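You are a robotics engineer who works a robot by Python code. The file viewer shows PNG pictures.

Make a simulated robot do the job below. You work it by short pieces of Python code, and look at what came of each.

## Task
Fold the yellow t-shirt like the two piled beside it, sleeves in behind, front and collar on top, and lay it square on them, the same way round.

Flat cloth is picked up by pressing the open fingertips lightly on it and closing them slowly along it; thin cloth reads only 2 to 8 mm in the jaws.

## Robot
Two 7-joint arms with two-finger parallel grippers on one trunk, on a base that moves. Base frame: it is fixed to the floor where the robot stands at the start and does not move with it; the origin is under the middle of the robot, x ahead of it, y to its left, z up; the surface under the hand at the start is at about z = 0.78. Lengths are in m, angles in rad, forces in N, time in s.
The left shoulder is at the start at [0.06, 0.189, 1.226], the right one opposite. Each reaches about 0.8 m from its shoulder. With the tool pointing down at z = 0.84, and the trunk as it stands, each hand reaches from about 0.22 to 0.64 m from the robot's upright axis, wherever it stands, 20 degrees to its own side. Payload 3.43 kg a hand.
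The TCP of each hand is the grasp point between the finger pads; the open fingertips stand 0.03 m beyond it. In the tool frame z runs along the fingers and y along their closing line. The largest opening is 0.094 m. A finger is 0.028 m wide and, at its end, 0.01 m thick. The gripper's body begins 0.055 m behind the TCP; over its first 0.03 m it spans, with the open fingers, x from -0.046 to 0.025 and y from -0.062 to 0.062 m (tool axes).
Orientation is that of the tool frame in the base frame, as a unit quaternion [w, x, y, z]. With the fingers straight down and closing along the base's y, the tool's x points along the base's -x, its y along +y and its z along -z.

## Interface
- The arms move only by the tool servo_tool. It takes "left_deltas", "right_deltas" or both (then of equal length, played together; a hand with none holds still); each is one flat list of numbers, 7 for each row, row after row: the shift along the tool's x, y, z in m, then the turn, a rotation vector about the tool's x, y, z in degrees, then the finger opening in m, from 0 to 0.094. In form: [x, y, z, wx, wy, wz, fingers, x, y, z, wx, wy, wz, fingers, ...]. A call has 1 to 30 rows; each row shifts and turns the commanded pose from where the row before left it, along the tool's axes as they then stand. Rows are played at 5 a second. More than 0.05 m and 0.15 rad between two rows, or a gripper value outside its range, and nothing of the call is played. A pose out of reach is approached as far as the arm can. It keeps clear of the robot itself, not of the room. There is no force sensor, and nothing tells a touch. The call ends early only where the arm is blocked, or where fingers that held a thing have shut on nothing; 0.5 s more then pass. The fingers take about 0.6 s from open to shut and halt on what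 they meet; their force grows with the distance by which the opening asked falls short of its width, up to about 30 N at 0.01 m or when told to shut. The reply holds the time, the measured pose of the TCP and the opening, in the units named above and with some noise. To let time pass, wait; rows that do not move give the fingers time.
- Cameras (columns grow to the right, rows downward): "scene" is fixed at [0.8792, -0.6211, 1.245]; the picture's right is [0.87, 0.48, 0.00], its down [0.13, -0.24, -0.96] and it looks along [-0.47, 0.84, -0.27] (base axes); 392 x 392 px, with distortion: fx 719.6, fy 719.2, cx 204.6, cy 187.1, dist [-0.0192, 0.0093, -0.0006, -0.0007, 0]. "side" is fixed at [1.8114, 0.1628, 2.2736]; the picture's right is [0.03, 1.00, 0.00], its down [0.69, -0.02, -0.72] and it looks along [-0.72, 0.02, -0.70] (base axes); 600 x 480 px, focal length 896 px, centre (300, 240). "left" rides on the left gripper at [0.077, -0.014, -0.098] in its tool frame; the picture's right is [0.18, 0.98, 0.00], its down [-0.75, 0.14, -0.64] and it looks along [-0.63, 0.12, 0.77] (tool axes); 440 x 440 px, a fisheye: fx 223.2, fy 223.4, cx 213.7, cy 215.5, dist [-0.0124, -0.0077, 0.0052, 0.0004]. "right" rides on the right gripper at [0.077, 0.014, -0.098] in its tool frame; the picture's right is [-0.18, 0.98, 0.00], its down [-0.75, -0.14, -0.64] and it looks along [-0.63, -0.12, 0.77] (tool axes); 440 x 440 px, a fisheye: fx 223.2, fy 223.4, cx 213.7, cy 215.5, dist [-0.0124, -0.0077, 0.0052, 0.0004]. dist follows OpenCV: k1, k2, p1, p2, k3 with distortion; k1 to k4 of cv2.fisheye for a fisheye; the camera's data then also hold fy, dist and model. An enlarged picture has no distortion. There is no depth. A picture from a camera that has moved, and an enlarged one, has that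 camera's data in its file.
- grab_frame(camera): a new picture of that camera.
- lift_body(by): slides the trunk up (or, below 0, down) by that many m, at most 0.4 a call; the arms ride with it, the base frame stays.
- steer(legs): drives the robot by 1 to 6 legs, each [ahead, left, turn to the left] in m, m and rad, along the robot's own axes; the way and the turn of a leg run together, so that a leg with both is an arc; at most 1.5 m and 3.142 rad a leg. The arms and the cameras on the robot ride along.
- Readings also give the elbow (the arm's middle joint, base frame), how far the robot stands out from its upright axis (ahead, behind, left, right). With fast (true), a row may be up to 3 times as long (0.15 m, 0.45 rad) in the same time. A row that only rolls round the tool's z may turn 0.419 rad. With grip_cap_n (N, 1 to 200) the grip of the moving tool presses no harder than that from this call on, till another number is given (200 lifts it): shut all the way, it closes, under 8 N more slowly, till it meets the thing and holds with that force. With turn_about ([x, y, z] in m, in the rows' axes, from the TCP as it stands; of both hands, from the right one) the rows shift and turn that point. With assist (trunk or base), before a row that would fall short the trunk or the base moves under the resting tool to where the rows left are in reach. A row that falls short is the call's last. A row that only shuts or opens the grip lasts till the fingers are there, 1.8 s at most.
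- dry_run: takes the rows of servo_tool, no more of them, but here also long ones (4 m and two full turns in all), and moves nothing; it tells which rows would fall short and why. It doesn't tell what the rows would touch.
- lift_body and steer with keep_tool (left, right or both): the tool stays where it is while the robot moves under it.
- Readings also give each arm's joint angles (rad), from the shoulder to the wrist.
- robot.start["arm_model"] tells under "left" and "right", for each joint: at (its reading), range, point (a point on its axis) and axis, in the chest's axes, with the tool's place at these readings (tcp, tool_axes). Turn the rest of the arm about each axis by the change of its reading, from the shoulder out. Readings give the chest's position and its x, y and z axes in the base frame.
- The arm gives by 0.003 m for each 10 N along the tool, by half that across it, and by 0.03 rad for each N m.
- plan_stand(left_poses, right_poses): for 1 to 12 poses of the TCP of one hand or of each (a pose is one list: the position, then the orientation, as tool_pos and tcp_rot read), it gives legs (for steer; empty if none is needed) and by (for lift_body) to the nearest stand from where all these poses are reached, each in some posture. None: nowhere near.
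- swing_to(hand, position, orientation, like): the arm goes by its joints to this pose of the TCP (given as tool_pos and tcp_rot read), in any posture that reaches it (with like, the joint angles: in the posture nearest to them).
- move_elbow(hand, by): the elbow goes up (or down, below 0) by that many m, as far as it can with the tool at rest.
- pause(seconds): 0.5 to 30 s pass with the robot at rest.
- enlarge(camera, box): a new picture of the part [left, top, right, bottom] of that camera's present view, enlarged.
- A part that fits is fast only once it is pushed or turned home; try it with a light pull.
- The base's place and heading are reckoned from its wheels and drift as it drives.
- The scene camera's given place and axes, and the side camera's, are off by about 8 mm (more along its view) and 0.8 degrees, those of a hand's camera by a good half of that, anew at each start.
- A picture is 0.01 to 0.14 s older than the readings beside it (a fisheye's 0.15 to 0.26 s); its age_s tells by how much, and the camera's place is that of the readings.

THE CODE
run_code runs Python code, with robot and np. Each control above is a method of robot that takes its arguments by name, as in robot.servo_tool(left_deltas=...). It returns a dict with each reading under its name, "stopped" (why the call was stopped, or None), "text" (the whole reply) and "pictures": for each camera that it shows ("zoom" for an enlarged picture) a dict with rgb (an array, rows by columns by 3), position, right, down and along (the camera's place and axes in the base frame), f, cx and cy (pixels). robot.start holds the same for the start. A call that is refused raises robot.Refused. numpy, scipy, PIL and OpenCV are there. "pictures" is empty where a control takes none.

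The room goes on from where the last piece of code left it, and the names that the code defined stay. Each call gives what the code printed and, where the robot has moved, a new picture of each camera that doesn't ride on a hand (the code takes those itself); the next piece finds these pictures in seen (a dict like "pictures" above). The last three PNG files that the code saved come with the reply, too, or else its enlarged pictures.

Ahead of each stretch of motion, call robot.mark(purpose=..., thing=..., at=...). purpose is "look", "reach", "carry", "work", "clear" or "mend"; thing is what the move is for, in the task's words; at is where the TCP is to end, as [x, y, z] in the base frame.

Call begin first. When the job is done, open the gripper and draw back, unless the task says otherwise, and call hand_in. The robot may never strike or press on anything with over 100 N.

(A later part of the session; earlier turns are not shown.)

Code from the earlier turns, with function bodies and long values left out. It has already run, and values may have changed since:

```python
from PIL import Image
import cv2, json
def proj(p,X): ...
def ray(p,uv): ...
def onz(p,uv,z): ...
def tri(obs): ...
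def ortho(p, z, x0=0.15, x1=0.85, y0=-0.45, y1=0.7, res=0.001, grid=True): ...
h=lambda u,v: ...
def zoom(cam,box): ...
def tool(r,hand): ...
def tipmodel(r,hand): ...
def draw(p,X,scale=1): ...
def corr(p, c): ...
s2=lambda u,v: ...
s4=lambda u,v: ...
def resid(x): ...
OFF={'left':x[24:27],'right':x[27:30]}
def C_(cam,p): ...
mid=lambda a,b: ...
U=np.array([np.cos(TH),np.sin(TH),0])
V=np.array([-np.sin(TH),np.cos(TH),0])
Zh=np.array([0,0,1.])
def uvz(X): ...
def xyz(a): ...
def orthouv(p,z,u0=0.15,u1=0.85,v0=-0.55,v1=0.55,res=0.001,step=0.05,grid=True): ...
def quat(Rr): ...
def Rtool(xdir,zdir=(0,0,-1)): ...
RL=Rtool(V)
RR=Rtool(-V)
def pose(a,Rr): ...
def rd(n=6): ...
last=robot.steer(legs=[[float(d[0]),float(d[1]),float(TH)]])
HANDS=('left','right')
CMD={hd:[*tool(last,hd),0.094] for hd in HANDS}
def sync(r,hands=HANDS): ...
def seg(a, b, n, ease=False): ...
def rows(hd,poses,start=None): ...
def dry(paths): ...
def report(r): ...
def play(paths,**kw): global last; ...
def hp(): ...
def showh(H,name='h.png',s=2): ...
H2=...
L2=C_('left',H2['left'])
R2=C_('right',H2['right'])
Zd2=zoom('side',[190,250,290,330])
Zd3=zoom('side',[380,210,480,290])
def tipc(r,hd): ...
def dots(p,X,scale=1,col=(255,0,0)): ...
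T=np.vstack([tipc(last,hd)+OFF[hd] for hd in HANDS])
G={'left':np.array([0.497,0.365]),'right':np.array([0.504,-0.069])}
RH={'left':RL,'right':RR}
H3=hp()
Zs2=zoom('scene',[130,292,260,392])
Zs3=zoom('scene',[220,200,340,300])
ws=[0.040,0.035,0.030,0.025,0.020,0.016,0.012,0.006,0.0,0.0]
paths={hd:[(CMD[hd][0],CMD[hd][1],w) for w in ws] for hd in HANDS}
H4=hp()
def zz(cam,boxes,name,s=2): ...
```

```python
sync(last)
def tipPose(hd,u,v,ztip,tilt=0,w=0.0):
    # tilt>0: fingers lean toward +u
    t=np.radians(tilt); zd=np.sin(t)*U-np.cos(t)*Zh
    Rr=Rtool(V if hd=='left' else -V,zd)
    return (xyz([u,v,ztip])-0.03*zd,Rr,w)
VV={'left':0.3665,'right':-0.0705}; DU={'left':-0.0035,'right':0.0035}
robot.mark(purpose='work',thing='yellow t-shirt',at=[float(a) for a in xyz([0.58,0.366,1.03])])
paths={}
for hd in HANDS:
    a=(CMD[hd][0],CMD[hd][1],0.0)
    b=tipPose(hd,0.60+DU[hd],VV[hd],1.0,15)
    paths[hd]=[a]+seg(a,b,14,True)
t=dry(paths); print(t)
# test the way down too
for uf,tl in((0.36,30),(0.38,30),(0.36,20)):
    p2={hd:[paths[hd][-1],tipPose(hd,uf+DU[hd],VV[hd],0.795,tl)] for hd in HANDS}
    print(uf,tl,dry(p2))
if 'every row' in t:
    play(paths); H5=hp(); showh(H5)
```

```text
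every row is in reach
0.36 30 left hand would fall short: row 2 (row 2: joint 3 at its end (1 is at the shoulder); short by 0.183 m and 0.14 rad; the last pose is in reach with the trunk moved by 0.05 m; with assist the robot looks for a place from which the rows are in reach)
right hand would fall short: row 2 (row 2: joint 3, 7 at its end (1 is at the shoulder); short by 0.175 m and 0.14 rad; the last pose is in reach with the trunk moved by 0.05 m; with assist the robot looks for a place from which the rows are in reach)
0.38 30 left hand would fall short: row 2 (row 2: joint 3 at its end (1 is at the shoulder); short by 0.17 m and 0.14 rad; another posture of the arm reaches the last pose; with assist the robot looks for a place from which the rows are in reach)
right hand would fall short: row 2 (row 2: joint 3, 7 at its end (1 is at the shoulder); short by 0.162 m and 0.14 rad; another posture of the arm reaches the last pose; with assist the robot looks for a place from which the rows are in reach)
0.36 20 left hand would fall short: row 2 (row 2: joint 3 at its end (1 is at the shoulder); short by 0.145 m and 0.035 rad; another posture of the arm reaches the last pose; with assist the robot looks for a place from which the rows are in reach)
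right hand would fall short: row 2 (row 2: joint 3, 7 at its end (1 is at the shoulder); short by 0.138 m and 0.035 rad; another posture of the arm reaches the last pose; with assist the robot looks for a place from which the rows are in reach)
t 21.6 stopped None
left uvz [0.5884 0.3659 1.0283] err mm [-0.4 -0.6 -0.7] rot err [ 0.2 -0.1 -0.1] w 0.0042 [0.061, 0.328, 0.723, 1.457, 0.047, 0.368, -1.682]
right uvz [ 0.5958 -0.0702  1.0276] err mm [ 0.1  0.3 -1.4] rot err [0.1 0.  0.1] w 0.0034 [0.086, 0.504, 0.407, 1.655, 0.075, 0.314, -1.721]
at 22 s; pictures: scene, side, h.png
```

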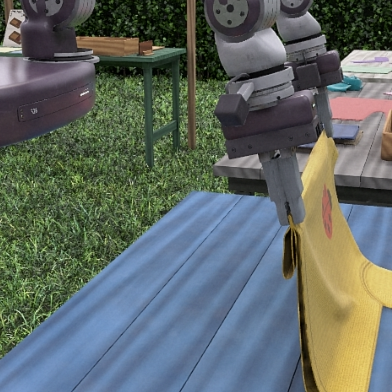

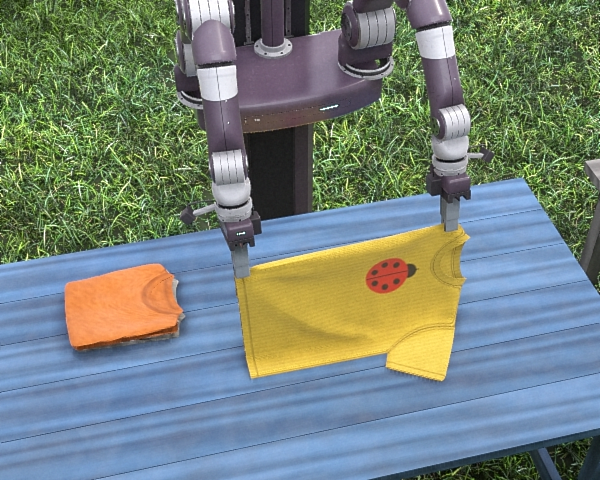

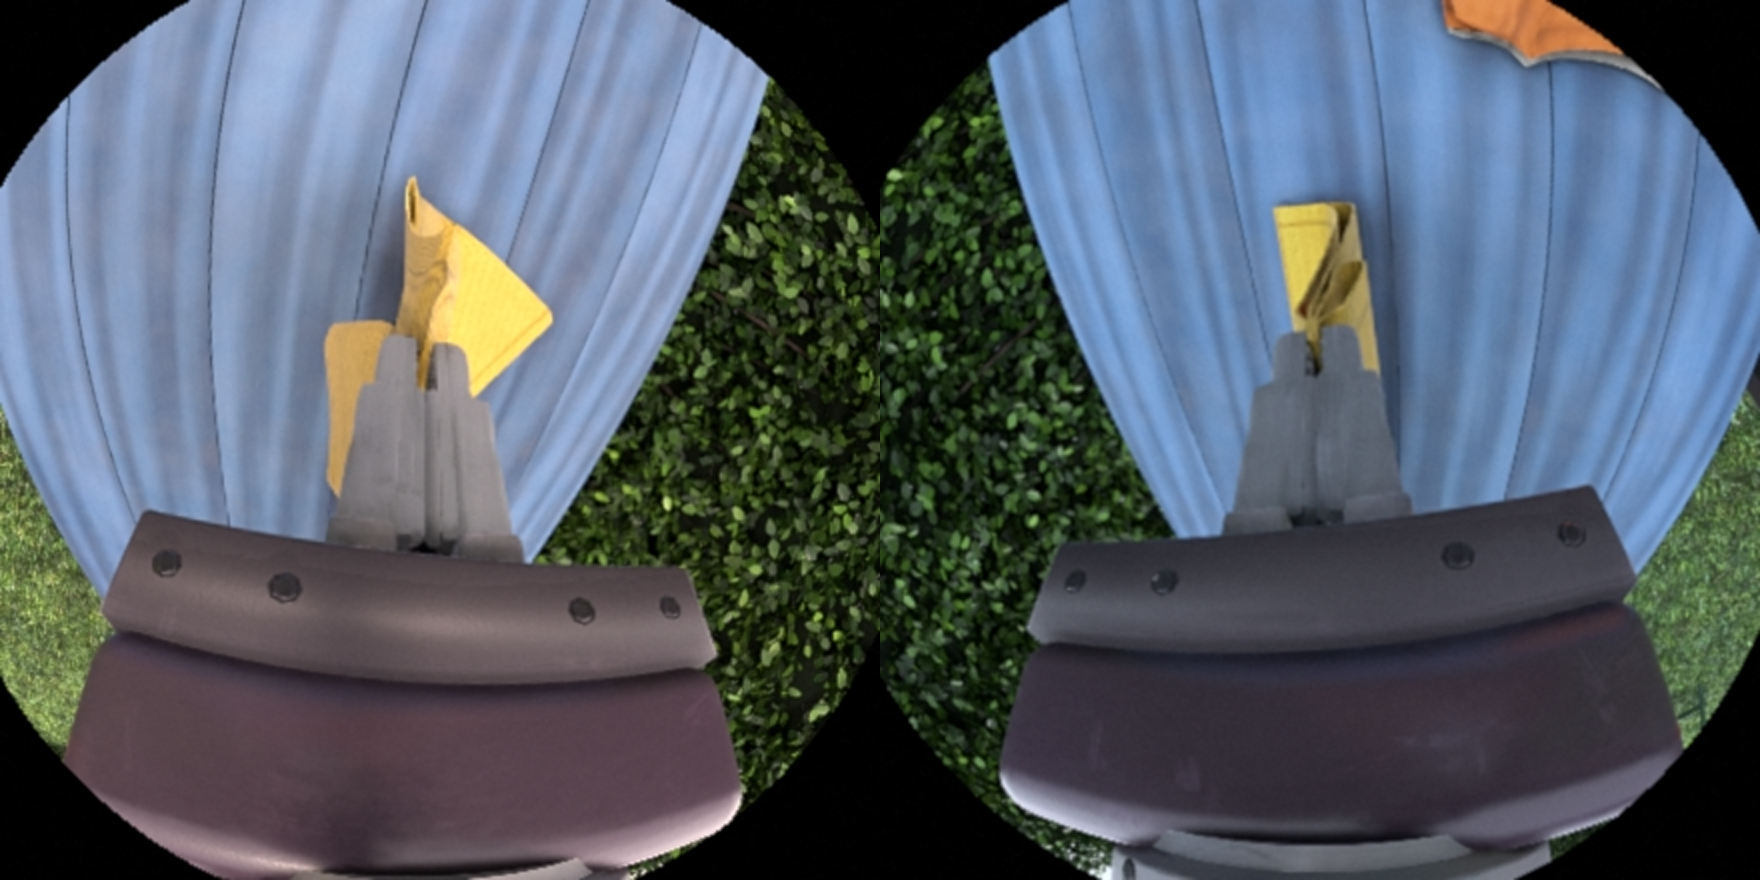

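```python
ZL=zoom('left',[120,70,300,280]); ZR=zoom('right',[150,80,290,220])
Image.fromarray(np.hstack([cv2.resize(Z['rgb'],None,fx=2,fy=2,interpolation=cv2.INTER_CUBIC) for Z in(ZL,ZR)])).save('a.png')
zz('scene',[[220,180,392,392]],'b.png')
for uf,tl in((0.36,0),(0.38,0),(0.40,15),(0.42,15),(0.42,25),(0.45,25)):
    p2={hd:seg(CMD[hd],tipPose(hd,uf+DU[hd],VV[hd],0.795,tl),12) for hd in HANDS}
    print(uf,tl,dry(p2))
Lc5=C_('left',H5['left'])
for uv in((330,325),(388,322),(335,492)):
    print([uvz(onz(Lc5,s2(*uv),z)).round(3) for z in (0.79,0.82,0.85,0.88)])
```

```text
0.36 0 every row is in reach
0.38 0 every row is in reach
0.4 15 left hand would fall short: row 9, 10, 11, 12 (row 9: joint 3 at its end (1 is at the shoulder); short by 0.021 m and 0.0 rad; another posture of the arm reaches the last pose; with assist the robot looks for a place from which the rows are in reach)
right hand would fall short: row 9, 10, 11, 12 (row 9: joint 3 at its end (1 is at the shoulder); short by 0.018 m and 0.0 rad; another posture of the arm reaches the last pose; with assist the robot looks for a place from which the rows are in reach)
0.42 15 left hand would fall short: row 9, 10, 11, 12 (row 9: joint 3 at its end (1 is at the shoulder); short by 0.009 m and 0.0 rad; another posture of the arm reaches the last pose; with assist the robot looks for a place from which the rows are in reach)
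right hand would fall short: row 9, 10, 11, 12 (row 9: joint 3 at its end (1 is at the shoulder); short by 0.006 m and 0.0 rad; another posture of the arm reaches the last pose; with assist the robot looks for a place from which the rows are in reach)
0.42 25 left hand would fall short: row 7, 8, 9, 10, 11, 12 (row 7: joint 3 at its end (1 is at the shoulder); short by 0.01 m and 0.0 rad; another posture of the arm reaches the last pose; with assist the robot looks for a place from which the rows are in reach)
right hand would fall short: row 8, 9, 10, 11, 12 (row 8: joint 3, 7 at its end (1 is at the shoulder); short by 0.025 m and 0.017 rad; another posture of the arm reaches the last pose; with assist the robot looks for a place from which the rows are in reach)
0.45 25 left hand would fall short: row 8, 9, 10, 11, 12 (row 8: joint 3 at its end (1 is at the shoulder); short by 0.02 m and 0.017 rad; another posture of the arm reaches the last pose; with assist the robot looks for a place from which the rows are in reach)
right hand would fall short: row 8, 9, 10, 11, 12 (row 8: joint 3, 7 at its end (1 is at the shoulder); short by 0.013 m and 0.017 rad; another posture of the arm reaches the last pose; with assist the robot looks for a place from which the rows are in reach)
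[array([0.591, 0.273, 0.79 ]), array([0.588, 0.288, 0.82 ]), array([0.584, 0.304, 0.85 ]), array([0.58, 0.32, 0.88])]
[array([0.639, 0.276, 0.79 ]), array([0.631, 0.291, 0.82 ]), array([0.623, 0.307, 0.85 ]), array([0.615, 0.322, 0.88 ])]
[array([0.605, 0.07 , 0.79 ]), array([0.6  , 0.104, 0.82 ]), array([0.595, 0.139, 0.85 ]), array([0.59 , 0.173, 0.88 ])]
at 22 s; pictures: scene, side, a.png, b.png
```

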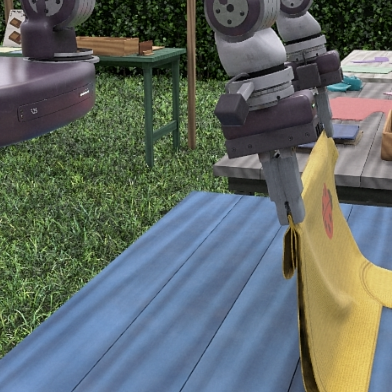

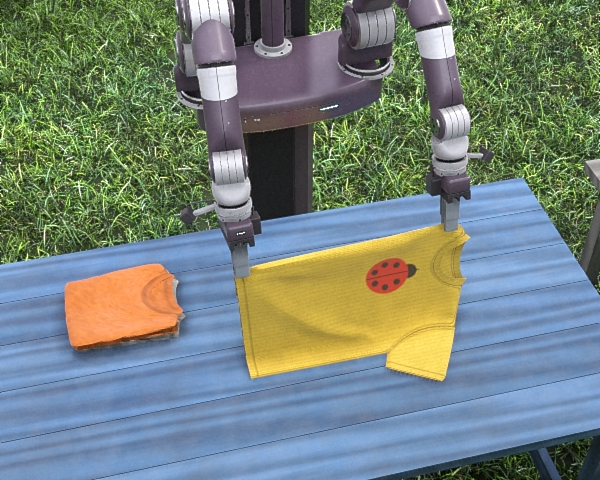

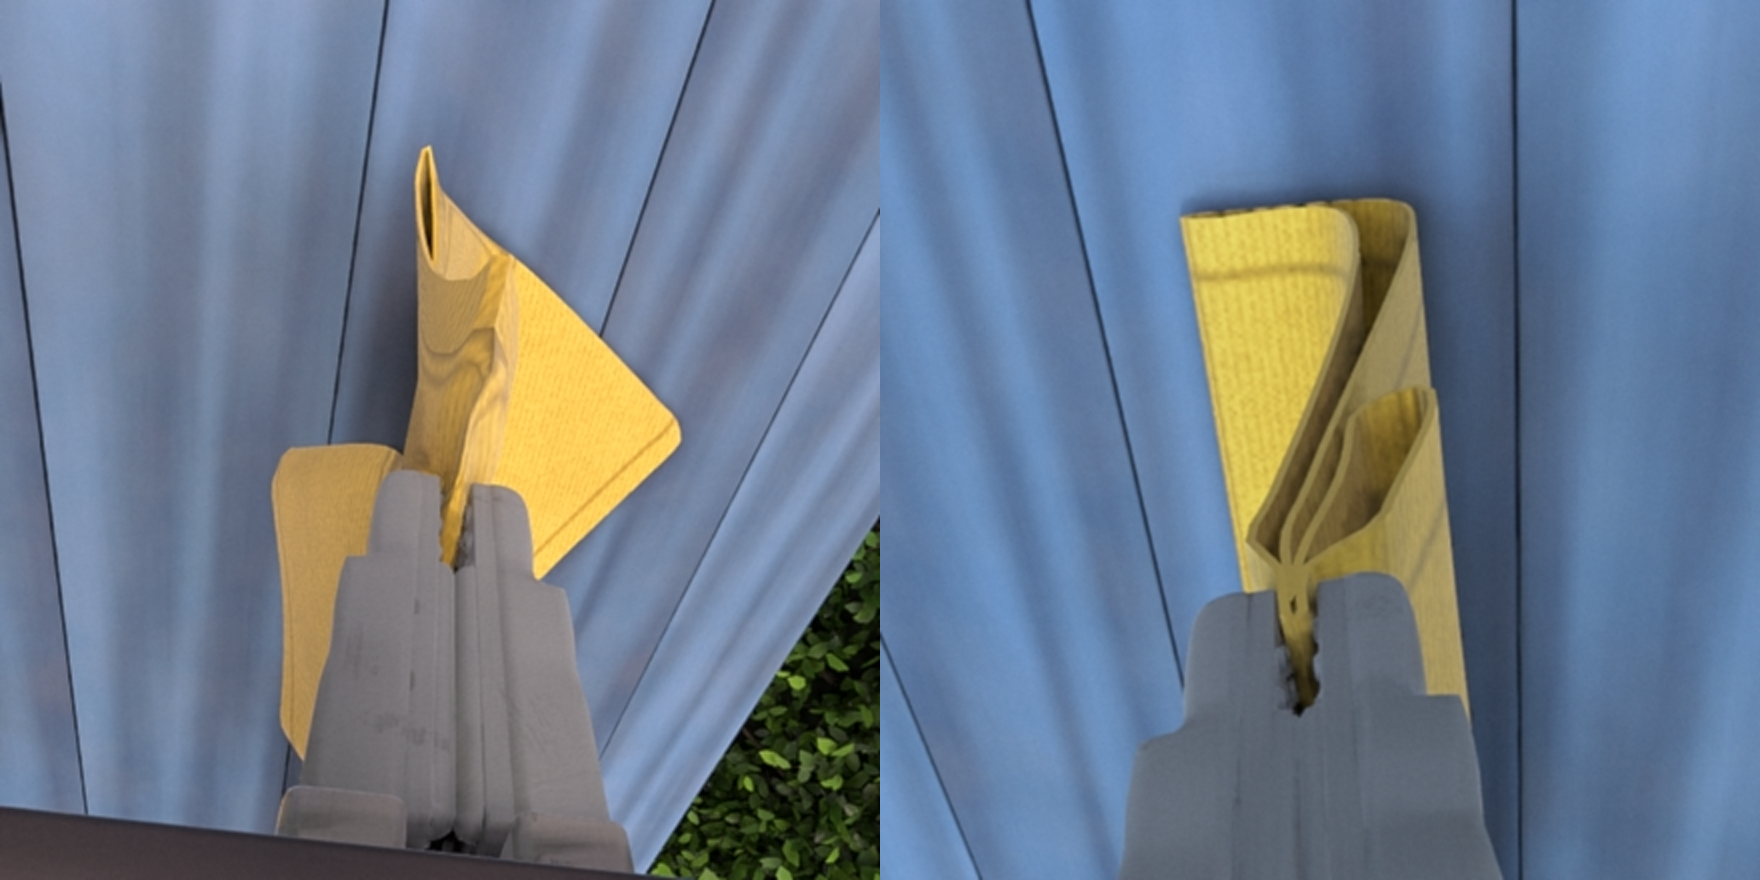

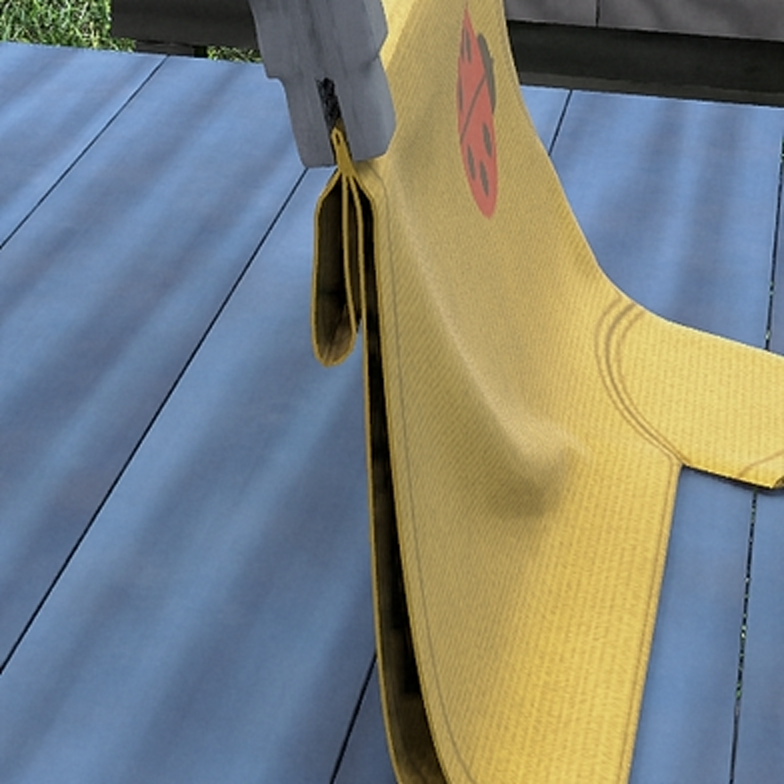

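```python
def through(hd,pts,ns,start=None):
    out=[];a=start or CMD[hd]
    for b,n in zip(pts,ns): out+=seg(a,b,n); a=b
    return out
robot.mark(purpose='work',thing='yellow t-shirt',at=[float(a) for a in xyz([0.37,0.366,0.823])])
paths={hd:through(hd,[tipPose(hd,0.578+DU[hd],VV[hd],0.952,14),tipPose(hd,0.545+DU[hd],VV[hd],0.928,13),tipPose(hd,0.485+DU[hd],VV[hd],0.868,10)],[4,3,6]) for hd in HANDS}
t=dry(paths); print(t)
if 'every row' in t:
    play(paths); H6=hp(); showh(H6)
    zz('scene',[[130,200,330,392]],'b.png')
    ZL=zoom('left',[120,70,330,280]); ZR=zoom('right',[110,70,310,270])
    Image.fromarray(np.hstack([cv2.resize(Z['rgb'],None,fx=2,fy=2,interpolation=cv2.INTER_CUBIC) for Z in(ZL,ZR)])).save('a.png')
```

```text
every row is in reach
t 25.5 stopped None
left uvz [0.4765 0.3667 0.8969] err mm [ 0.2  0.2 -0.6] rot err [ 0.  -0.3  0. ] w 0.0042 [0.087, 0.271, 1.236, 1.398, 0.304, 0.058, -1.963]
right uvz [ 0.4829 -0.0703  0.8964] err mm [-0.4  0.2 -1.1] rot err [-0.2 -0.2  0.1] w 0.0034 [0.108, 0.347, 1.124, 1.461, 0.422, 0.035, -2.094]
at 27 s; pictures: scene, side, h.png, b.png, a.png
```

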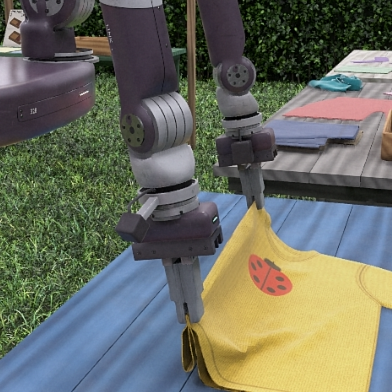

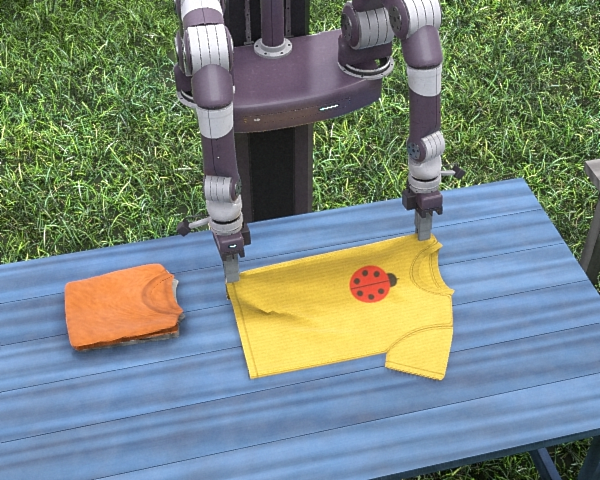

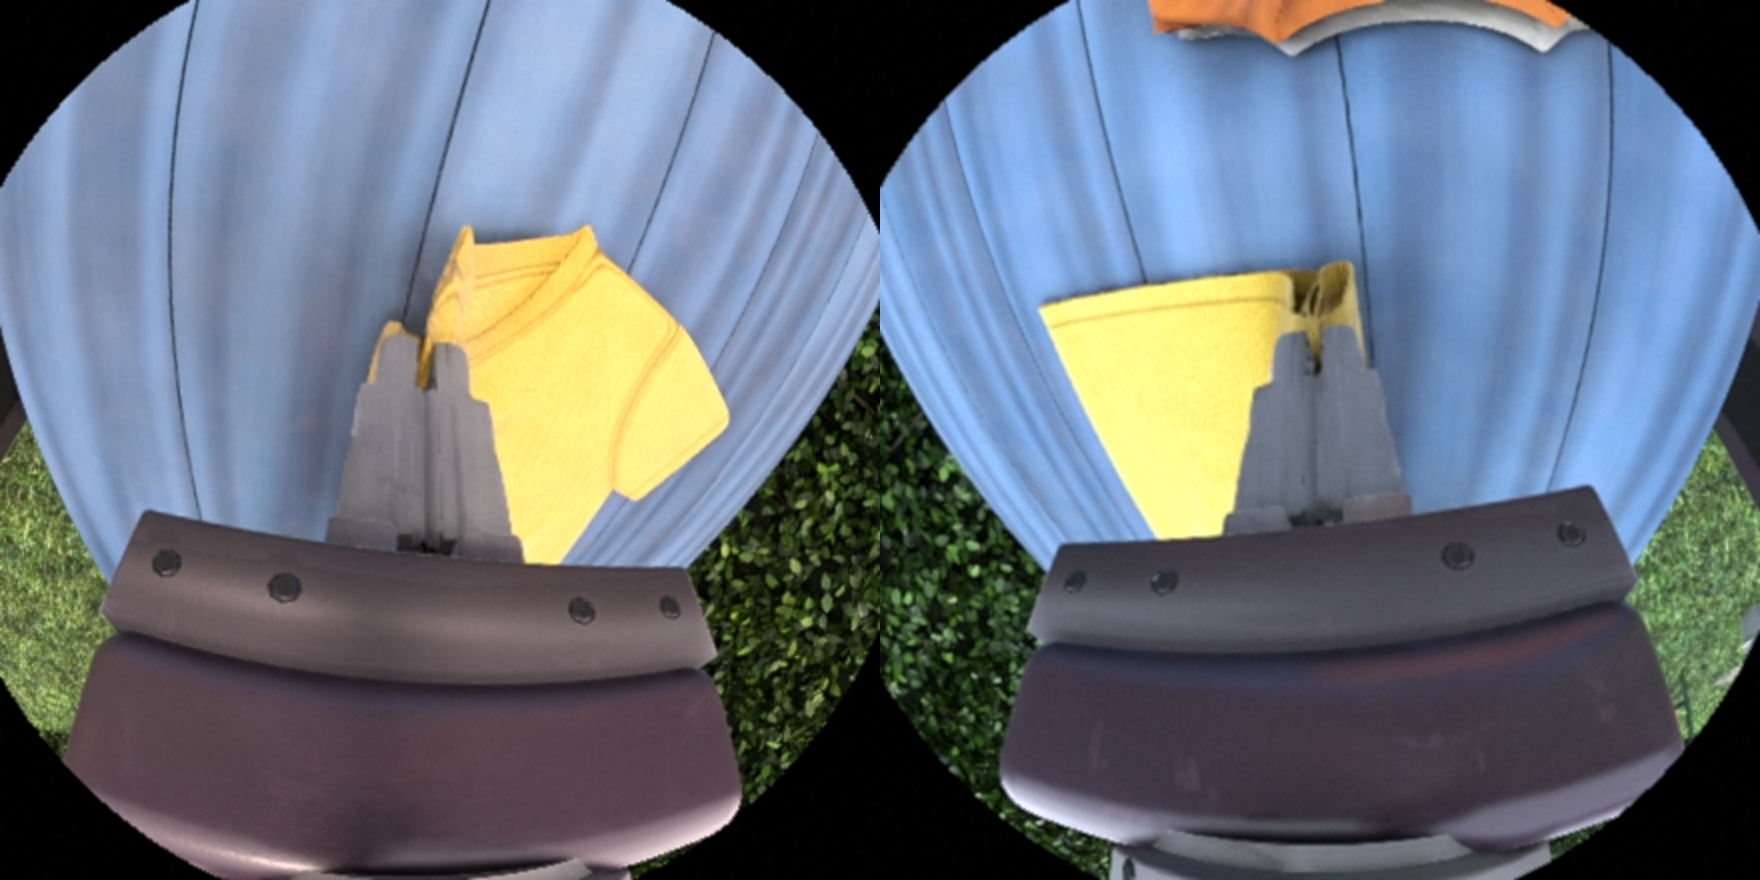

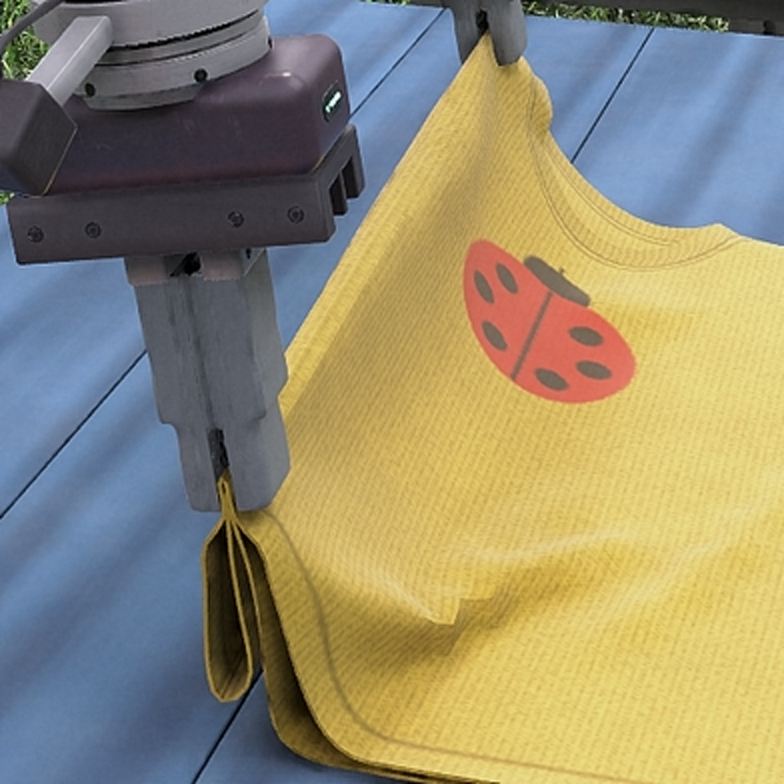

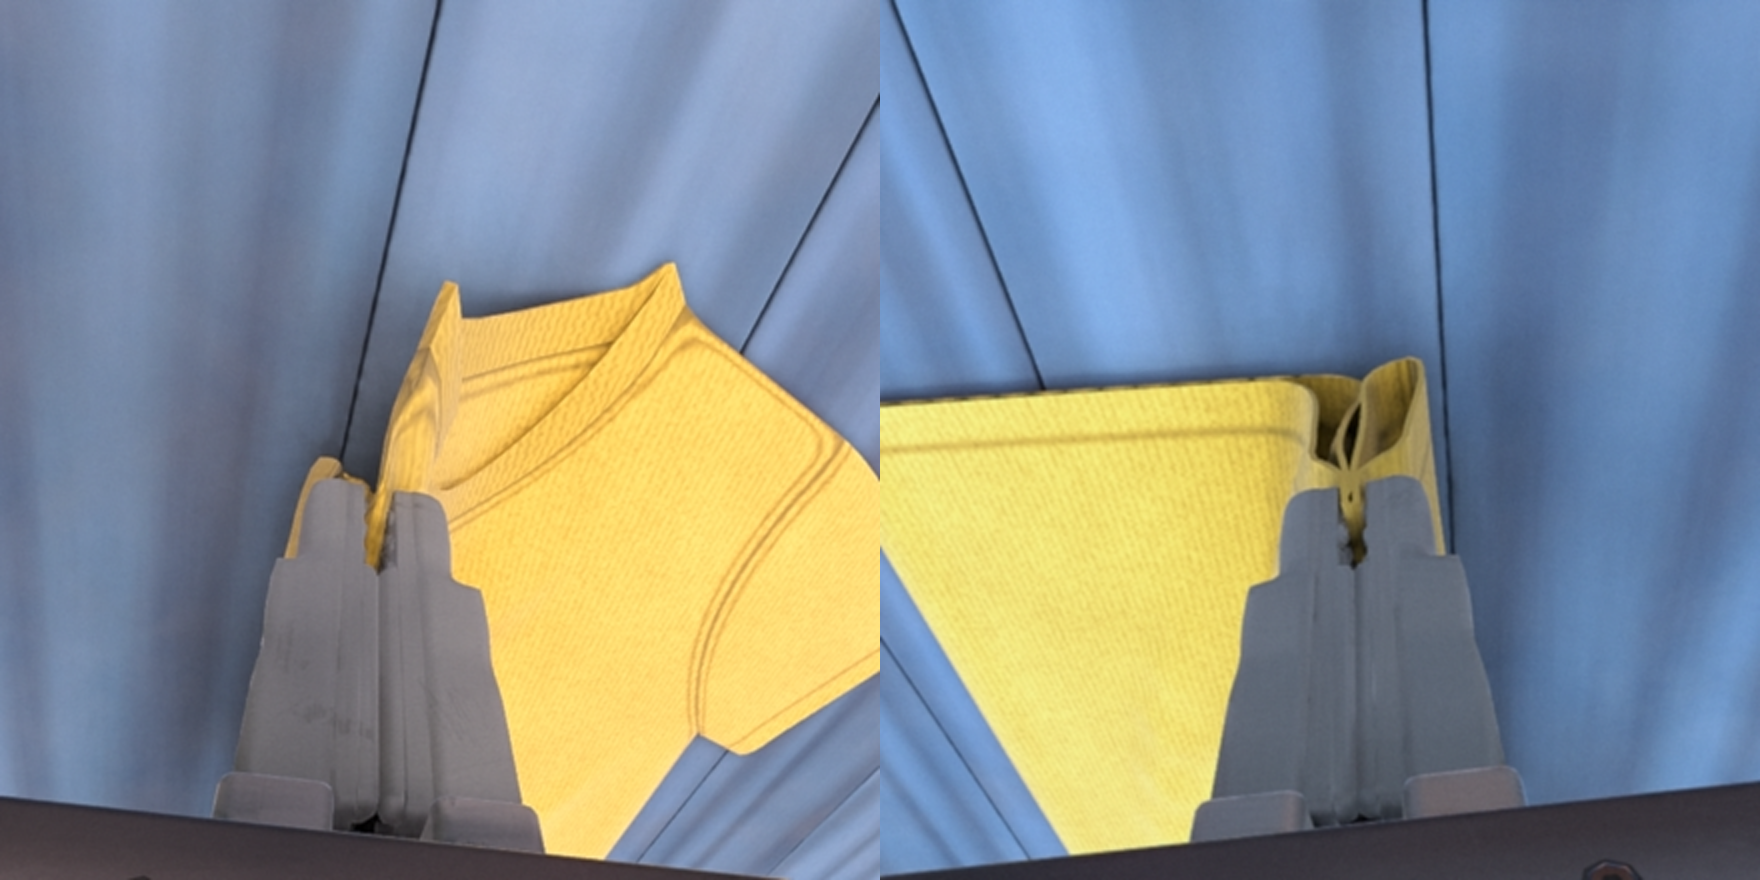

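```python
VV={'left':0.368,'right':-0.072}
paths={hd:through(hd,[tipPose(hd,0.458+DU[hd],VV[hd],0.843,7),tipPose(hd,0.42+DU[hd],VV[hd],0.823,4),tipPose(hd,0.378+DU[hd],VV[hd],0.801,1),tipPose(hd,0.36+DU[hd],VV[hd],0.793,0)],[3,4,4,3]) for hd in HANDS}
t=dry(paths); print(t)
def hz(name='a.png',bl=[110,70,330,290],br=[100,70,320,290]):
    ZL=zoom('left',bl); ZR=zoom('right',br)
    Image.fromarray(np.hstack([cv2.resize(Z['rgb'],None,fx=2,fy=2,interpolation=cv2.INTER_CUBIC) for Z in(ZL,ZR)])).save(name); return ZL,ZR
def top(name='c.png',z=0.786,box=[160,170,500,442],**kw):
    Z=C_('side',zoom('side',box)); Image.fromarray(orthouv(Z,z,**dict(dict(u0=0.25,u1=0.8,v0=-0.2,v1=0.5,res=0.0006),**kw))).save(name); return Z
if 'every row' in t:
    play(paths); hz(); zz('scene',[[40,200,240,392]],'b.png'); top()
```

```text
every row is in reach
t 29.8 stopped None
left uvz [0.3561 0.368  0.8222] err mm [-0.4  0.  -0.8] rot err [ 0.1 -0.1 -0.1] w 0.0042 [0.126, 0.278, 1.595, 1.272, 0.197, -0.007, -1.901]
right uvz [ 0.3632 -0.0718  0.8227] err mm [-0.3  0.2 -0.3] rot err [ 0.3 -0.   0.2] w 0.0034 [0.159, 0.281, 1.59, 1.257, 0.375, 0.012, -2.1]
at 30 s; pictures: scene, side, a.png, b.png, c.png
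```

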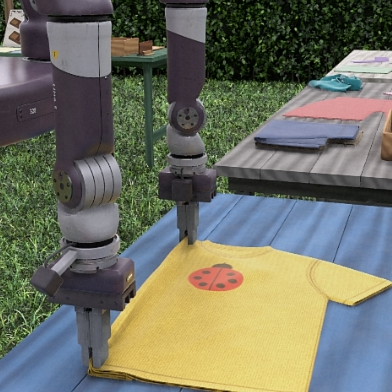

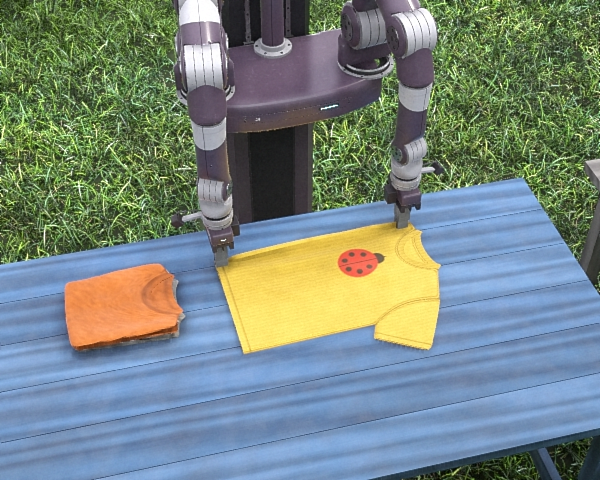

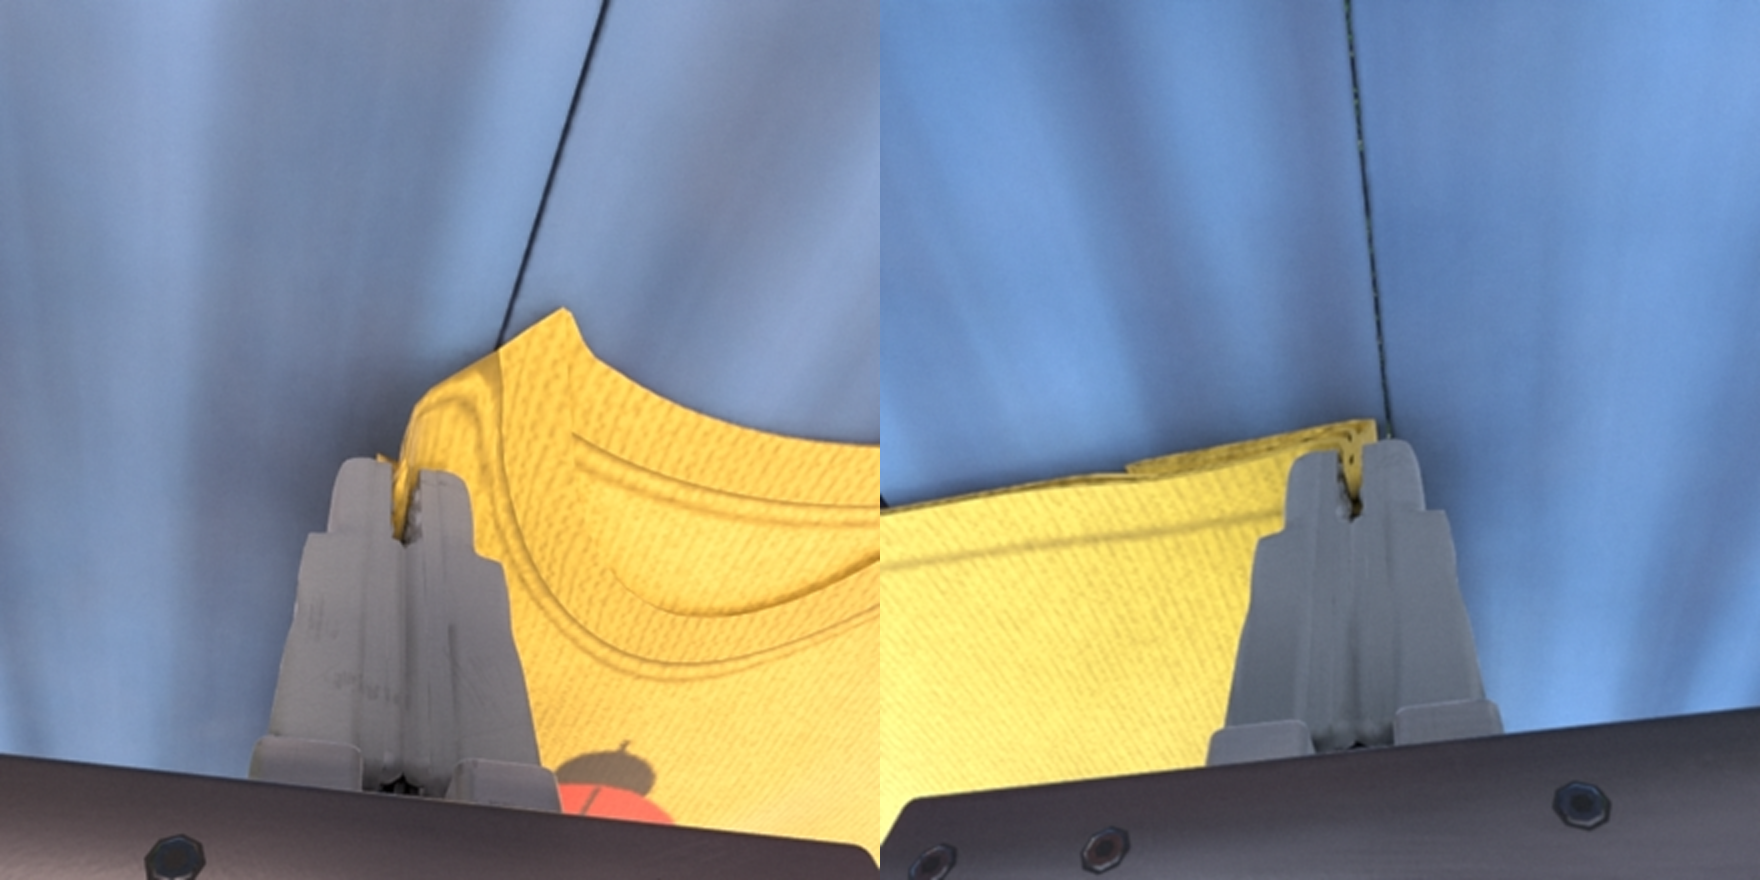

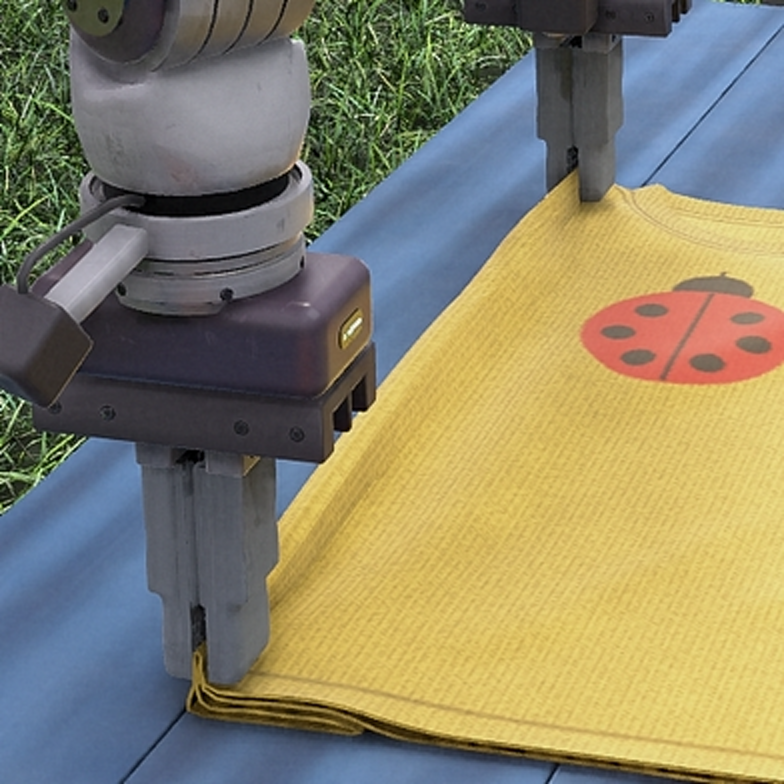

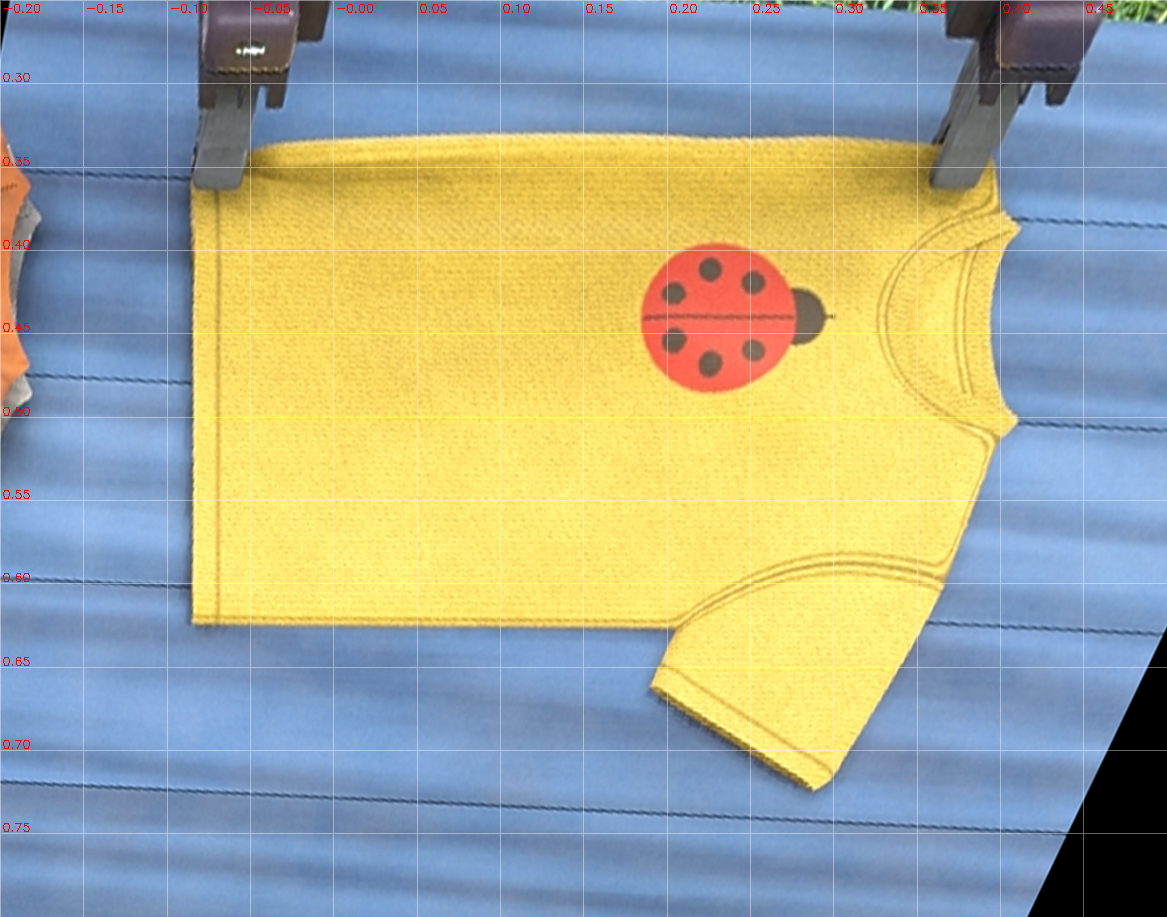

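```python
robot.mark(purpose='clear',thing='yellow t-shirt',at=[float(a) for a in xyz([0.352,0.368,0.865])])
paths={hd:through(hd,[tipPose(hd,0.355+DU[hd],VV[hd],0.795,0,0.018),tipPose(hd,0.350+DU[hd],VV[hd],0.802,0,0.03),tipPose(hd,0.355+DU[hd],VV[hd],0.835,0,0.04)],[2,2,3]) for hd in HANDS}
play(paths)
robot.mark(purpose='reach',thing='yellow t-shirt',at=[float(a) for a in xyz([0.544,0.366,0.812])])
VV={'left':0.366,'right':-0.069}
paths={hd:through(hd,[tipPose(hd,0.40+DU[hd],VV[hd],0.845,0,0.045),tipPose(hd,0.50+DU[hd],VV[hd],0.842,0,0.045),tipPose(hd,0.547+DU[hd],VV[hd],0.822,0,0.045)],[2,3,3]) for hd in HANDS}
t=dry(paths); print(t)
if 'every row' in t:
    play(paths); H7=hp(); showh(H7); zz('scene',[[40,200,240,392]],'b.png'); top()
```

```text
t 32.2 stopped None
left uvz [0.3507 0.3678 0.8638] err mm [-0.8 -0.2 -1.2] rot err [ 0.2  0.  -0.1] w 0.0399 [0.127, 0.148, 1.473, 1.529, 0.192, -0.01, -1.897]
right uvz [ 0.3586 -0.0717  0.8632] err mm [ 0.1  0.3 -1.8] rot err [0.1 0.2 0.1] w 0.0395 [0.162, 0.161, 1.468, 1.503, 0.351, 0.012, -2.079]
every row is in reach
t 34.7 stopped None
left uvz [0.544  0.3656 0.8509] err mm [ 0.5 -0.4 -1.1] rot err [-0.   0.2 -0.1] w 0.0448 [0.059, 0.944, 0.494, 1.405, -0.002, 0.297, -1.635]
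right uvz [ 0.551  -0.0691  0.8506] err mm [ 0.5 -0.1 -1.4] rot err [0.  0.  0.1] w 0.0446 [0.08, 1.009, 0.375, 1.466, -0.002, 0.29, -1.644]
at 35 s; pictures: scene, side, h.png, b.png, c.png
```

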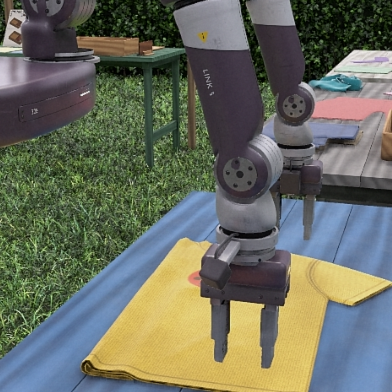

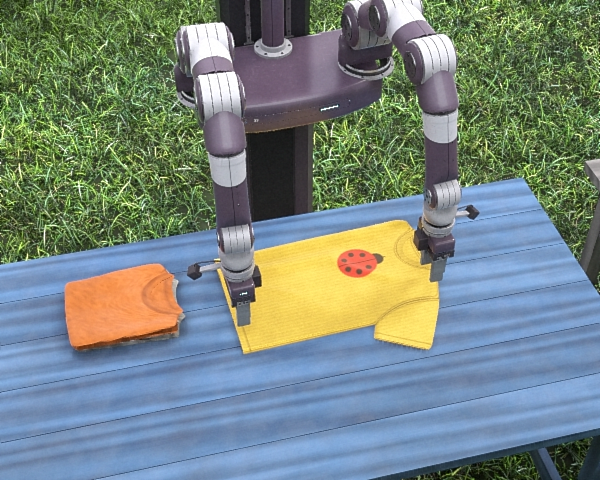

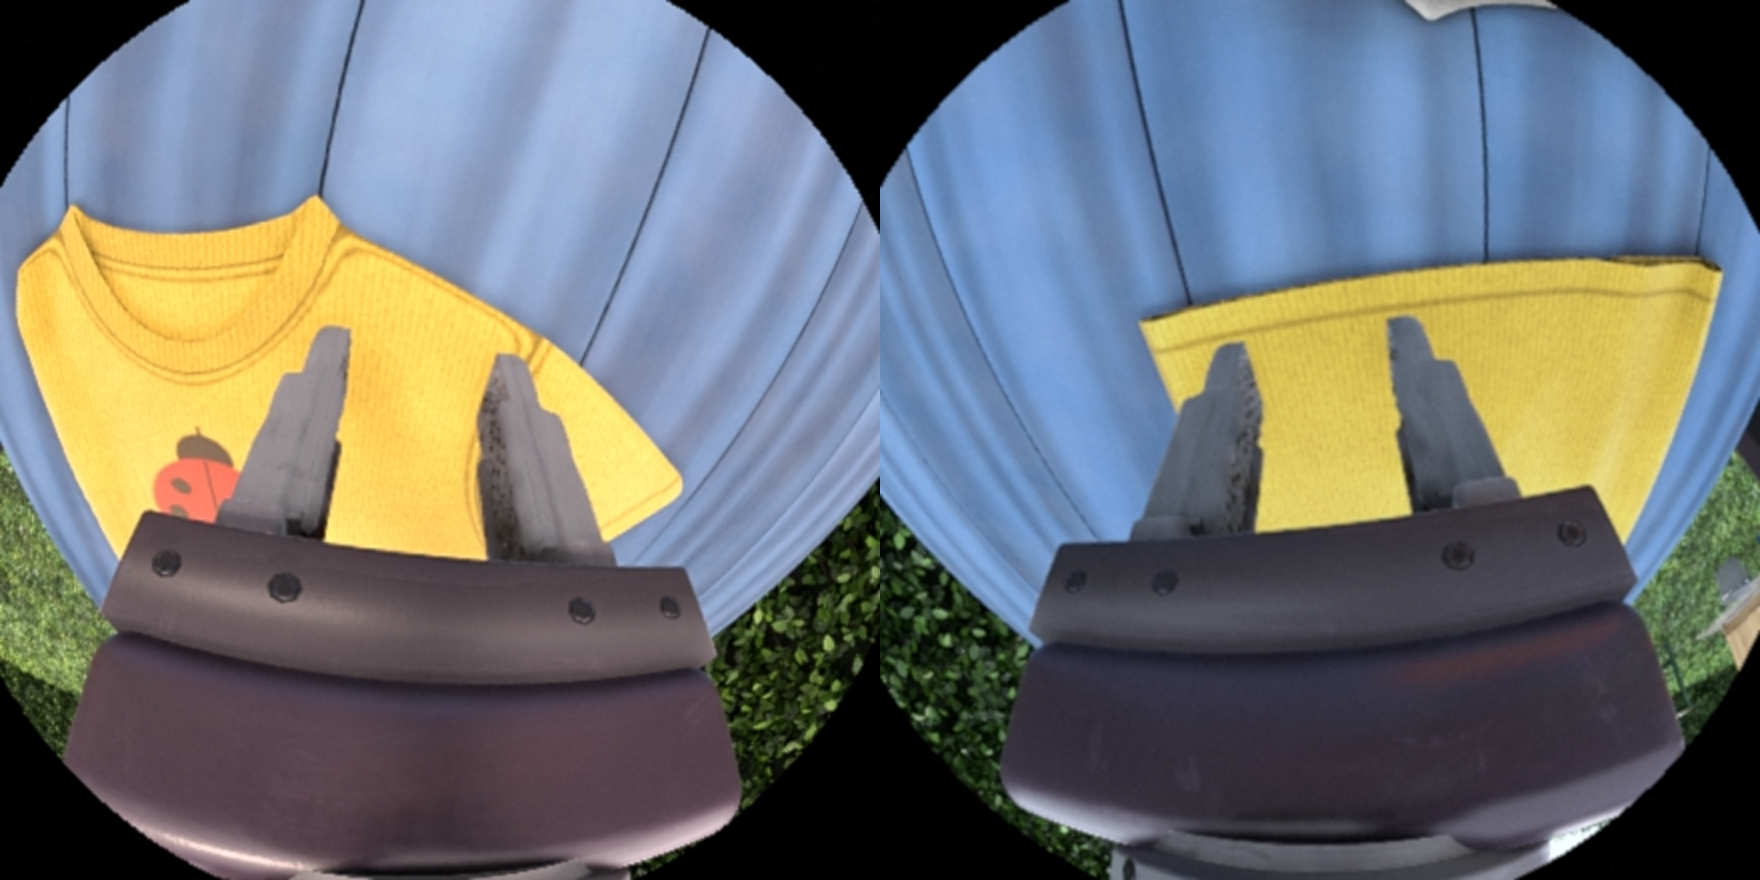

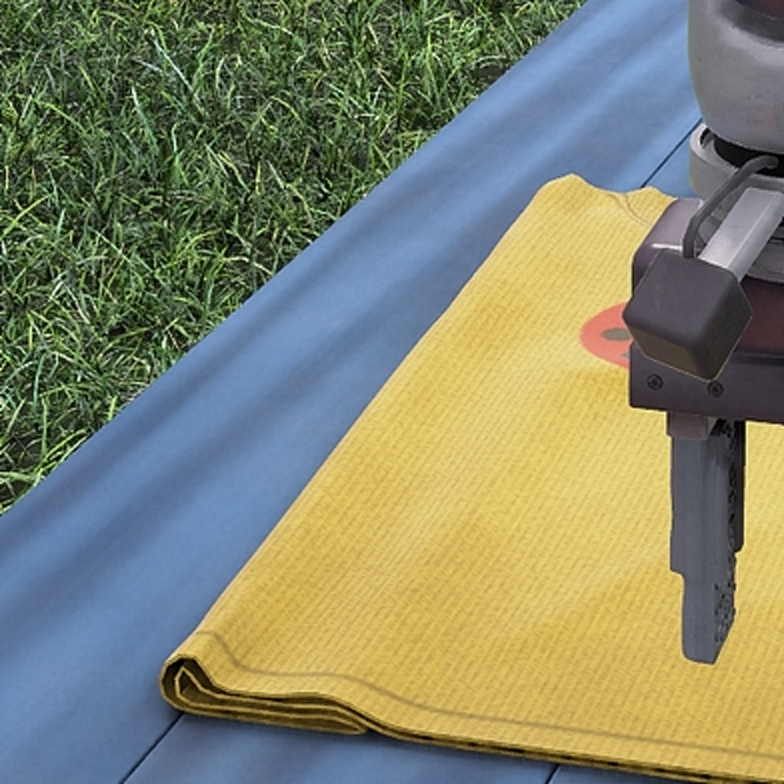

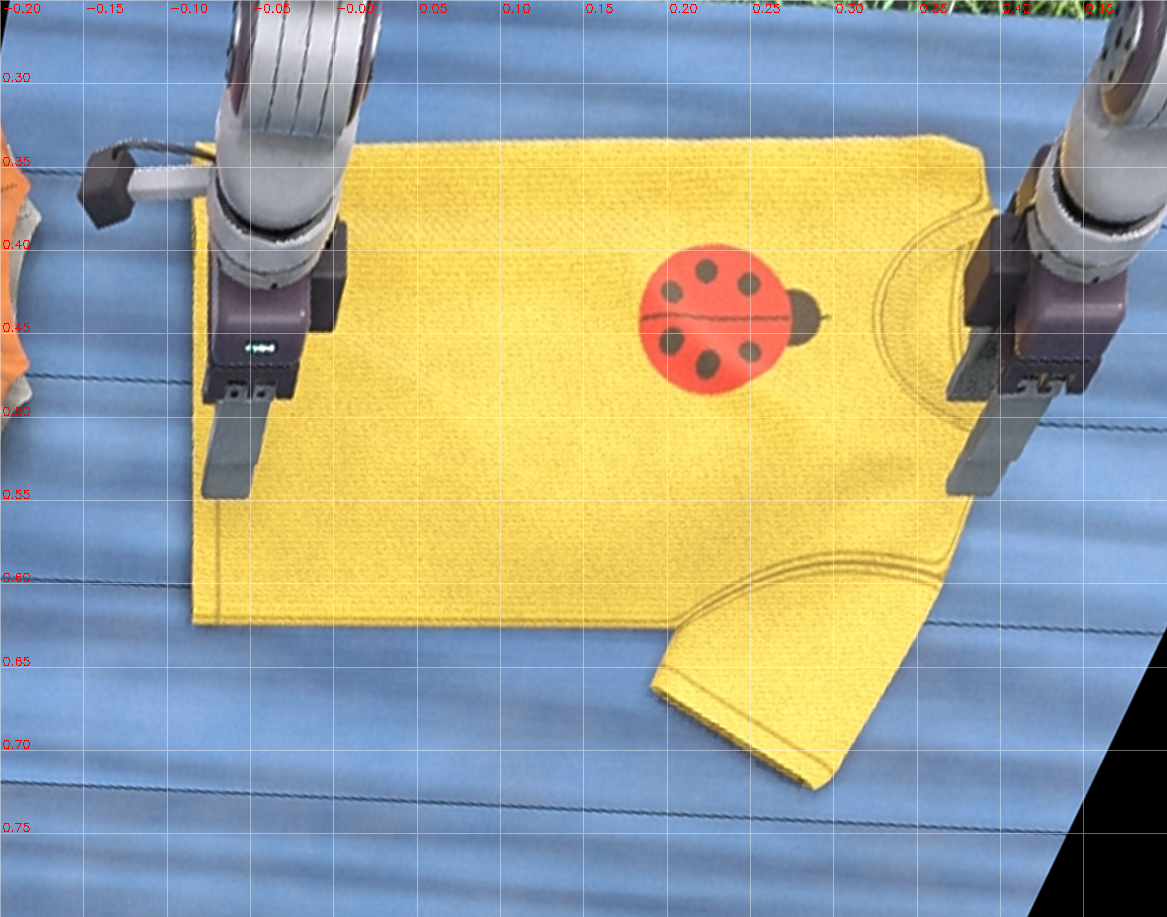

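```python
L7=C_('left',H7['left']); R7=C_('right',H7['right'])
hf=uvz(onz(R7,s2(1140-880,321),0.783)); print('hem far',hf,'fold near',uvz(onz(R7,s2(1722-880,268),0.790)))
cn=uvz(onz(L7,s2(73,204),0.783)); cf=uvz(onz(L7,s2(318,194),0.782)); print('collar',cn,cf,(cn+cf)/2,'fold near',uvz(onz(L7,s2(17,272),0.79)), 'slv',uvz(onz(L7,s2(683,488),0.782)))
for uv in((400,259),(450,283),(497,310)): print(uvz(onz(L7,s2(*uv),0.782)))
```

```text
hem far [ 0.62663626 -0.08315429  0.783     ] fold near [ 0.34938831 -0.08324233  0.79      ]
collar [0.3864622  0.40744358 0.783     ] [0.49856903 0.41016176 0.782     ] [0.44251562 0.40880267 0.7825    ] fold near [0.34679132 0.3790355  0.79      ] slv [0.7182709  0.29207786 0.782     ]
[0.53135417 0.38910424 0.782     ]
[0.55140514 0.3828233  0.782     ]
[0.57184593 0.37530275 0.782     ]
at 35 s; pictures: none, as the robot has not moved
```

```python
G={'left':(0.544,0.366),'right':(0.548,-0.068)}
paths={hd:through(hd,[tipPose(hd,*G[hd],0.788,0,0.045),tipPose(hd,*G[hd],0.7805,0,0.045)],[3,3]) for hd in HANDS}
r=play(paths)
ez={hd:r[hd+'_tool_pos'][2]-CMD[hd][0][2] for hd in HANDS}
if not r['stopped'] and all(r[hd+'_tool_pos'][2]<0.8135 for hd in HANDS):
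    ws=[0.041,0.037,0.033,0.029,0.025,0.021,0.017,0.013,0.006,0.0]
    paths={hd:[tipPose(hd,G[hd][0]-(0.045-max(w,0.006))/2,G[hd][1],0.7805,0,w) for w in ws] for hd in HANDS}
    r=play(paths)
hz(); zz('scene',[[160,250,302,392],[240,190,360,310]],'b.png'); top()
```

```text
t 36.2 stopped None
left uvz [0.5438 0.366  0.8112] err mm [-0.2  0.   0.7] rot err [ 0.   0.  -0.1] w 0.0448 [0.061, 1.072, 0.49, 1.309, -0.002, 0.267, -1.637]
right uvz [ 0.549  -0.068   0.8121] err mm [1.  0.  1.6] rot err [-0.  -0.3  0.1] w 0.0445 [0.079, 1.124, 0.382, 1.379, -0.002, 0.251, -1.642]
t 43.5 stopped None
left uvz [0.525  0.3663 0.8114] err mm [0.5 0.3 0.9] rot err [ 0.  -0.3 -0.1] w 0.004 [0.065, 1.026, 0.536, 1.375, -0.002, 0.199, -1.641]
right uvz [ 0.5313 -0.068   0.8117] err mm [2.8 0.  1.2] rot err [ 0.1 -0.5  0.1] w 0.0078 [0.082, 1.084, 0.421, 1.442, -0.003, 0.187, -1.644]
at 44 s; pictures: scene, side, a.png, b.png, c.png
```

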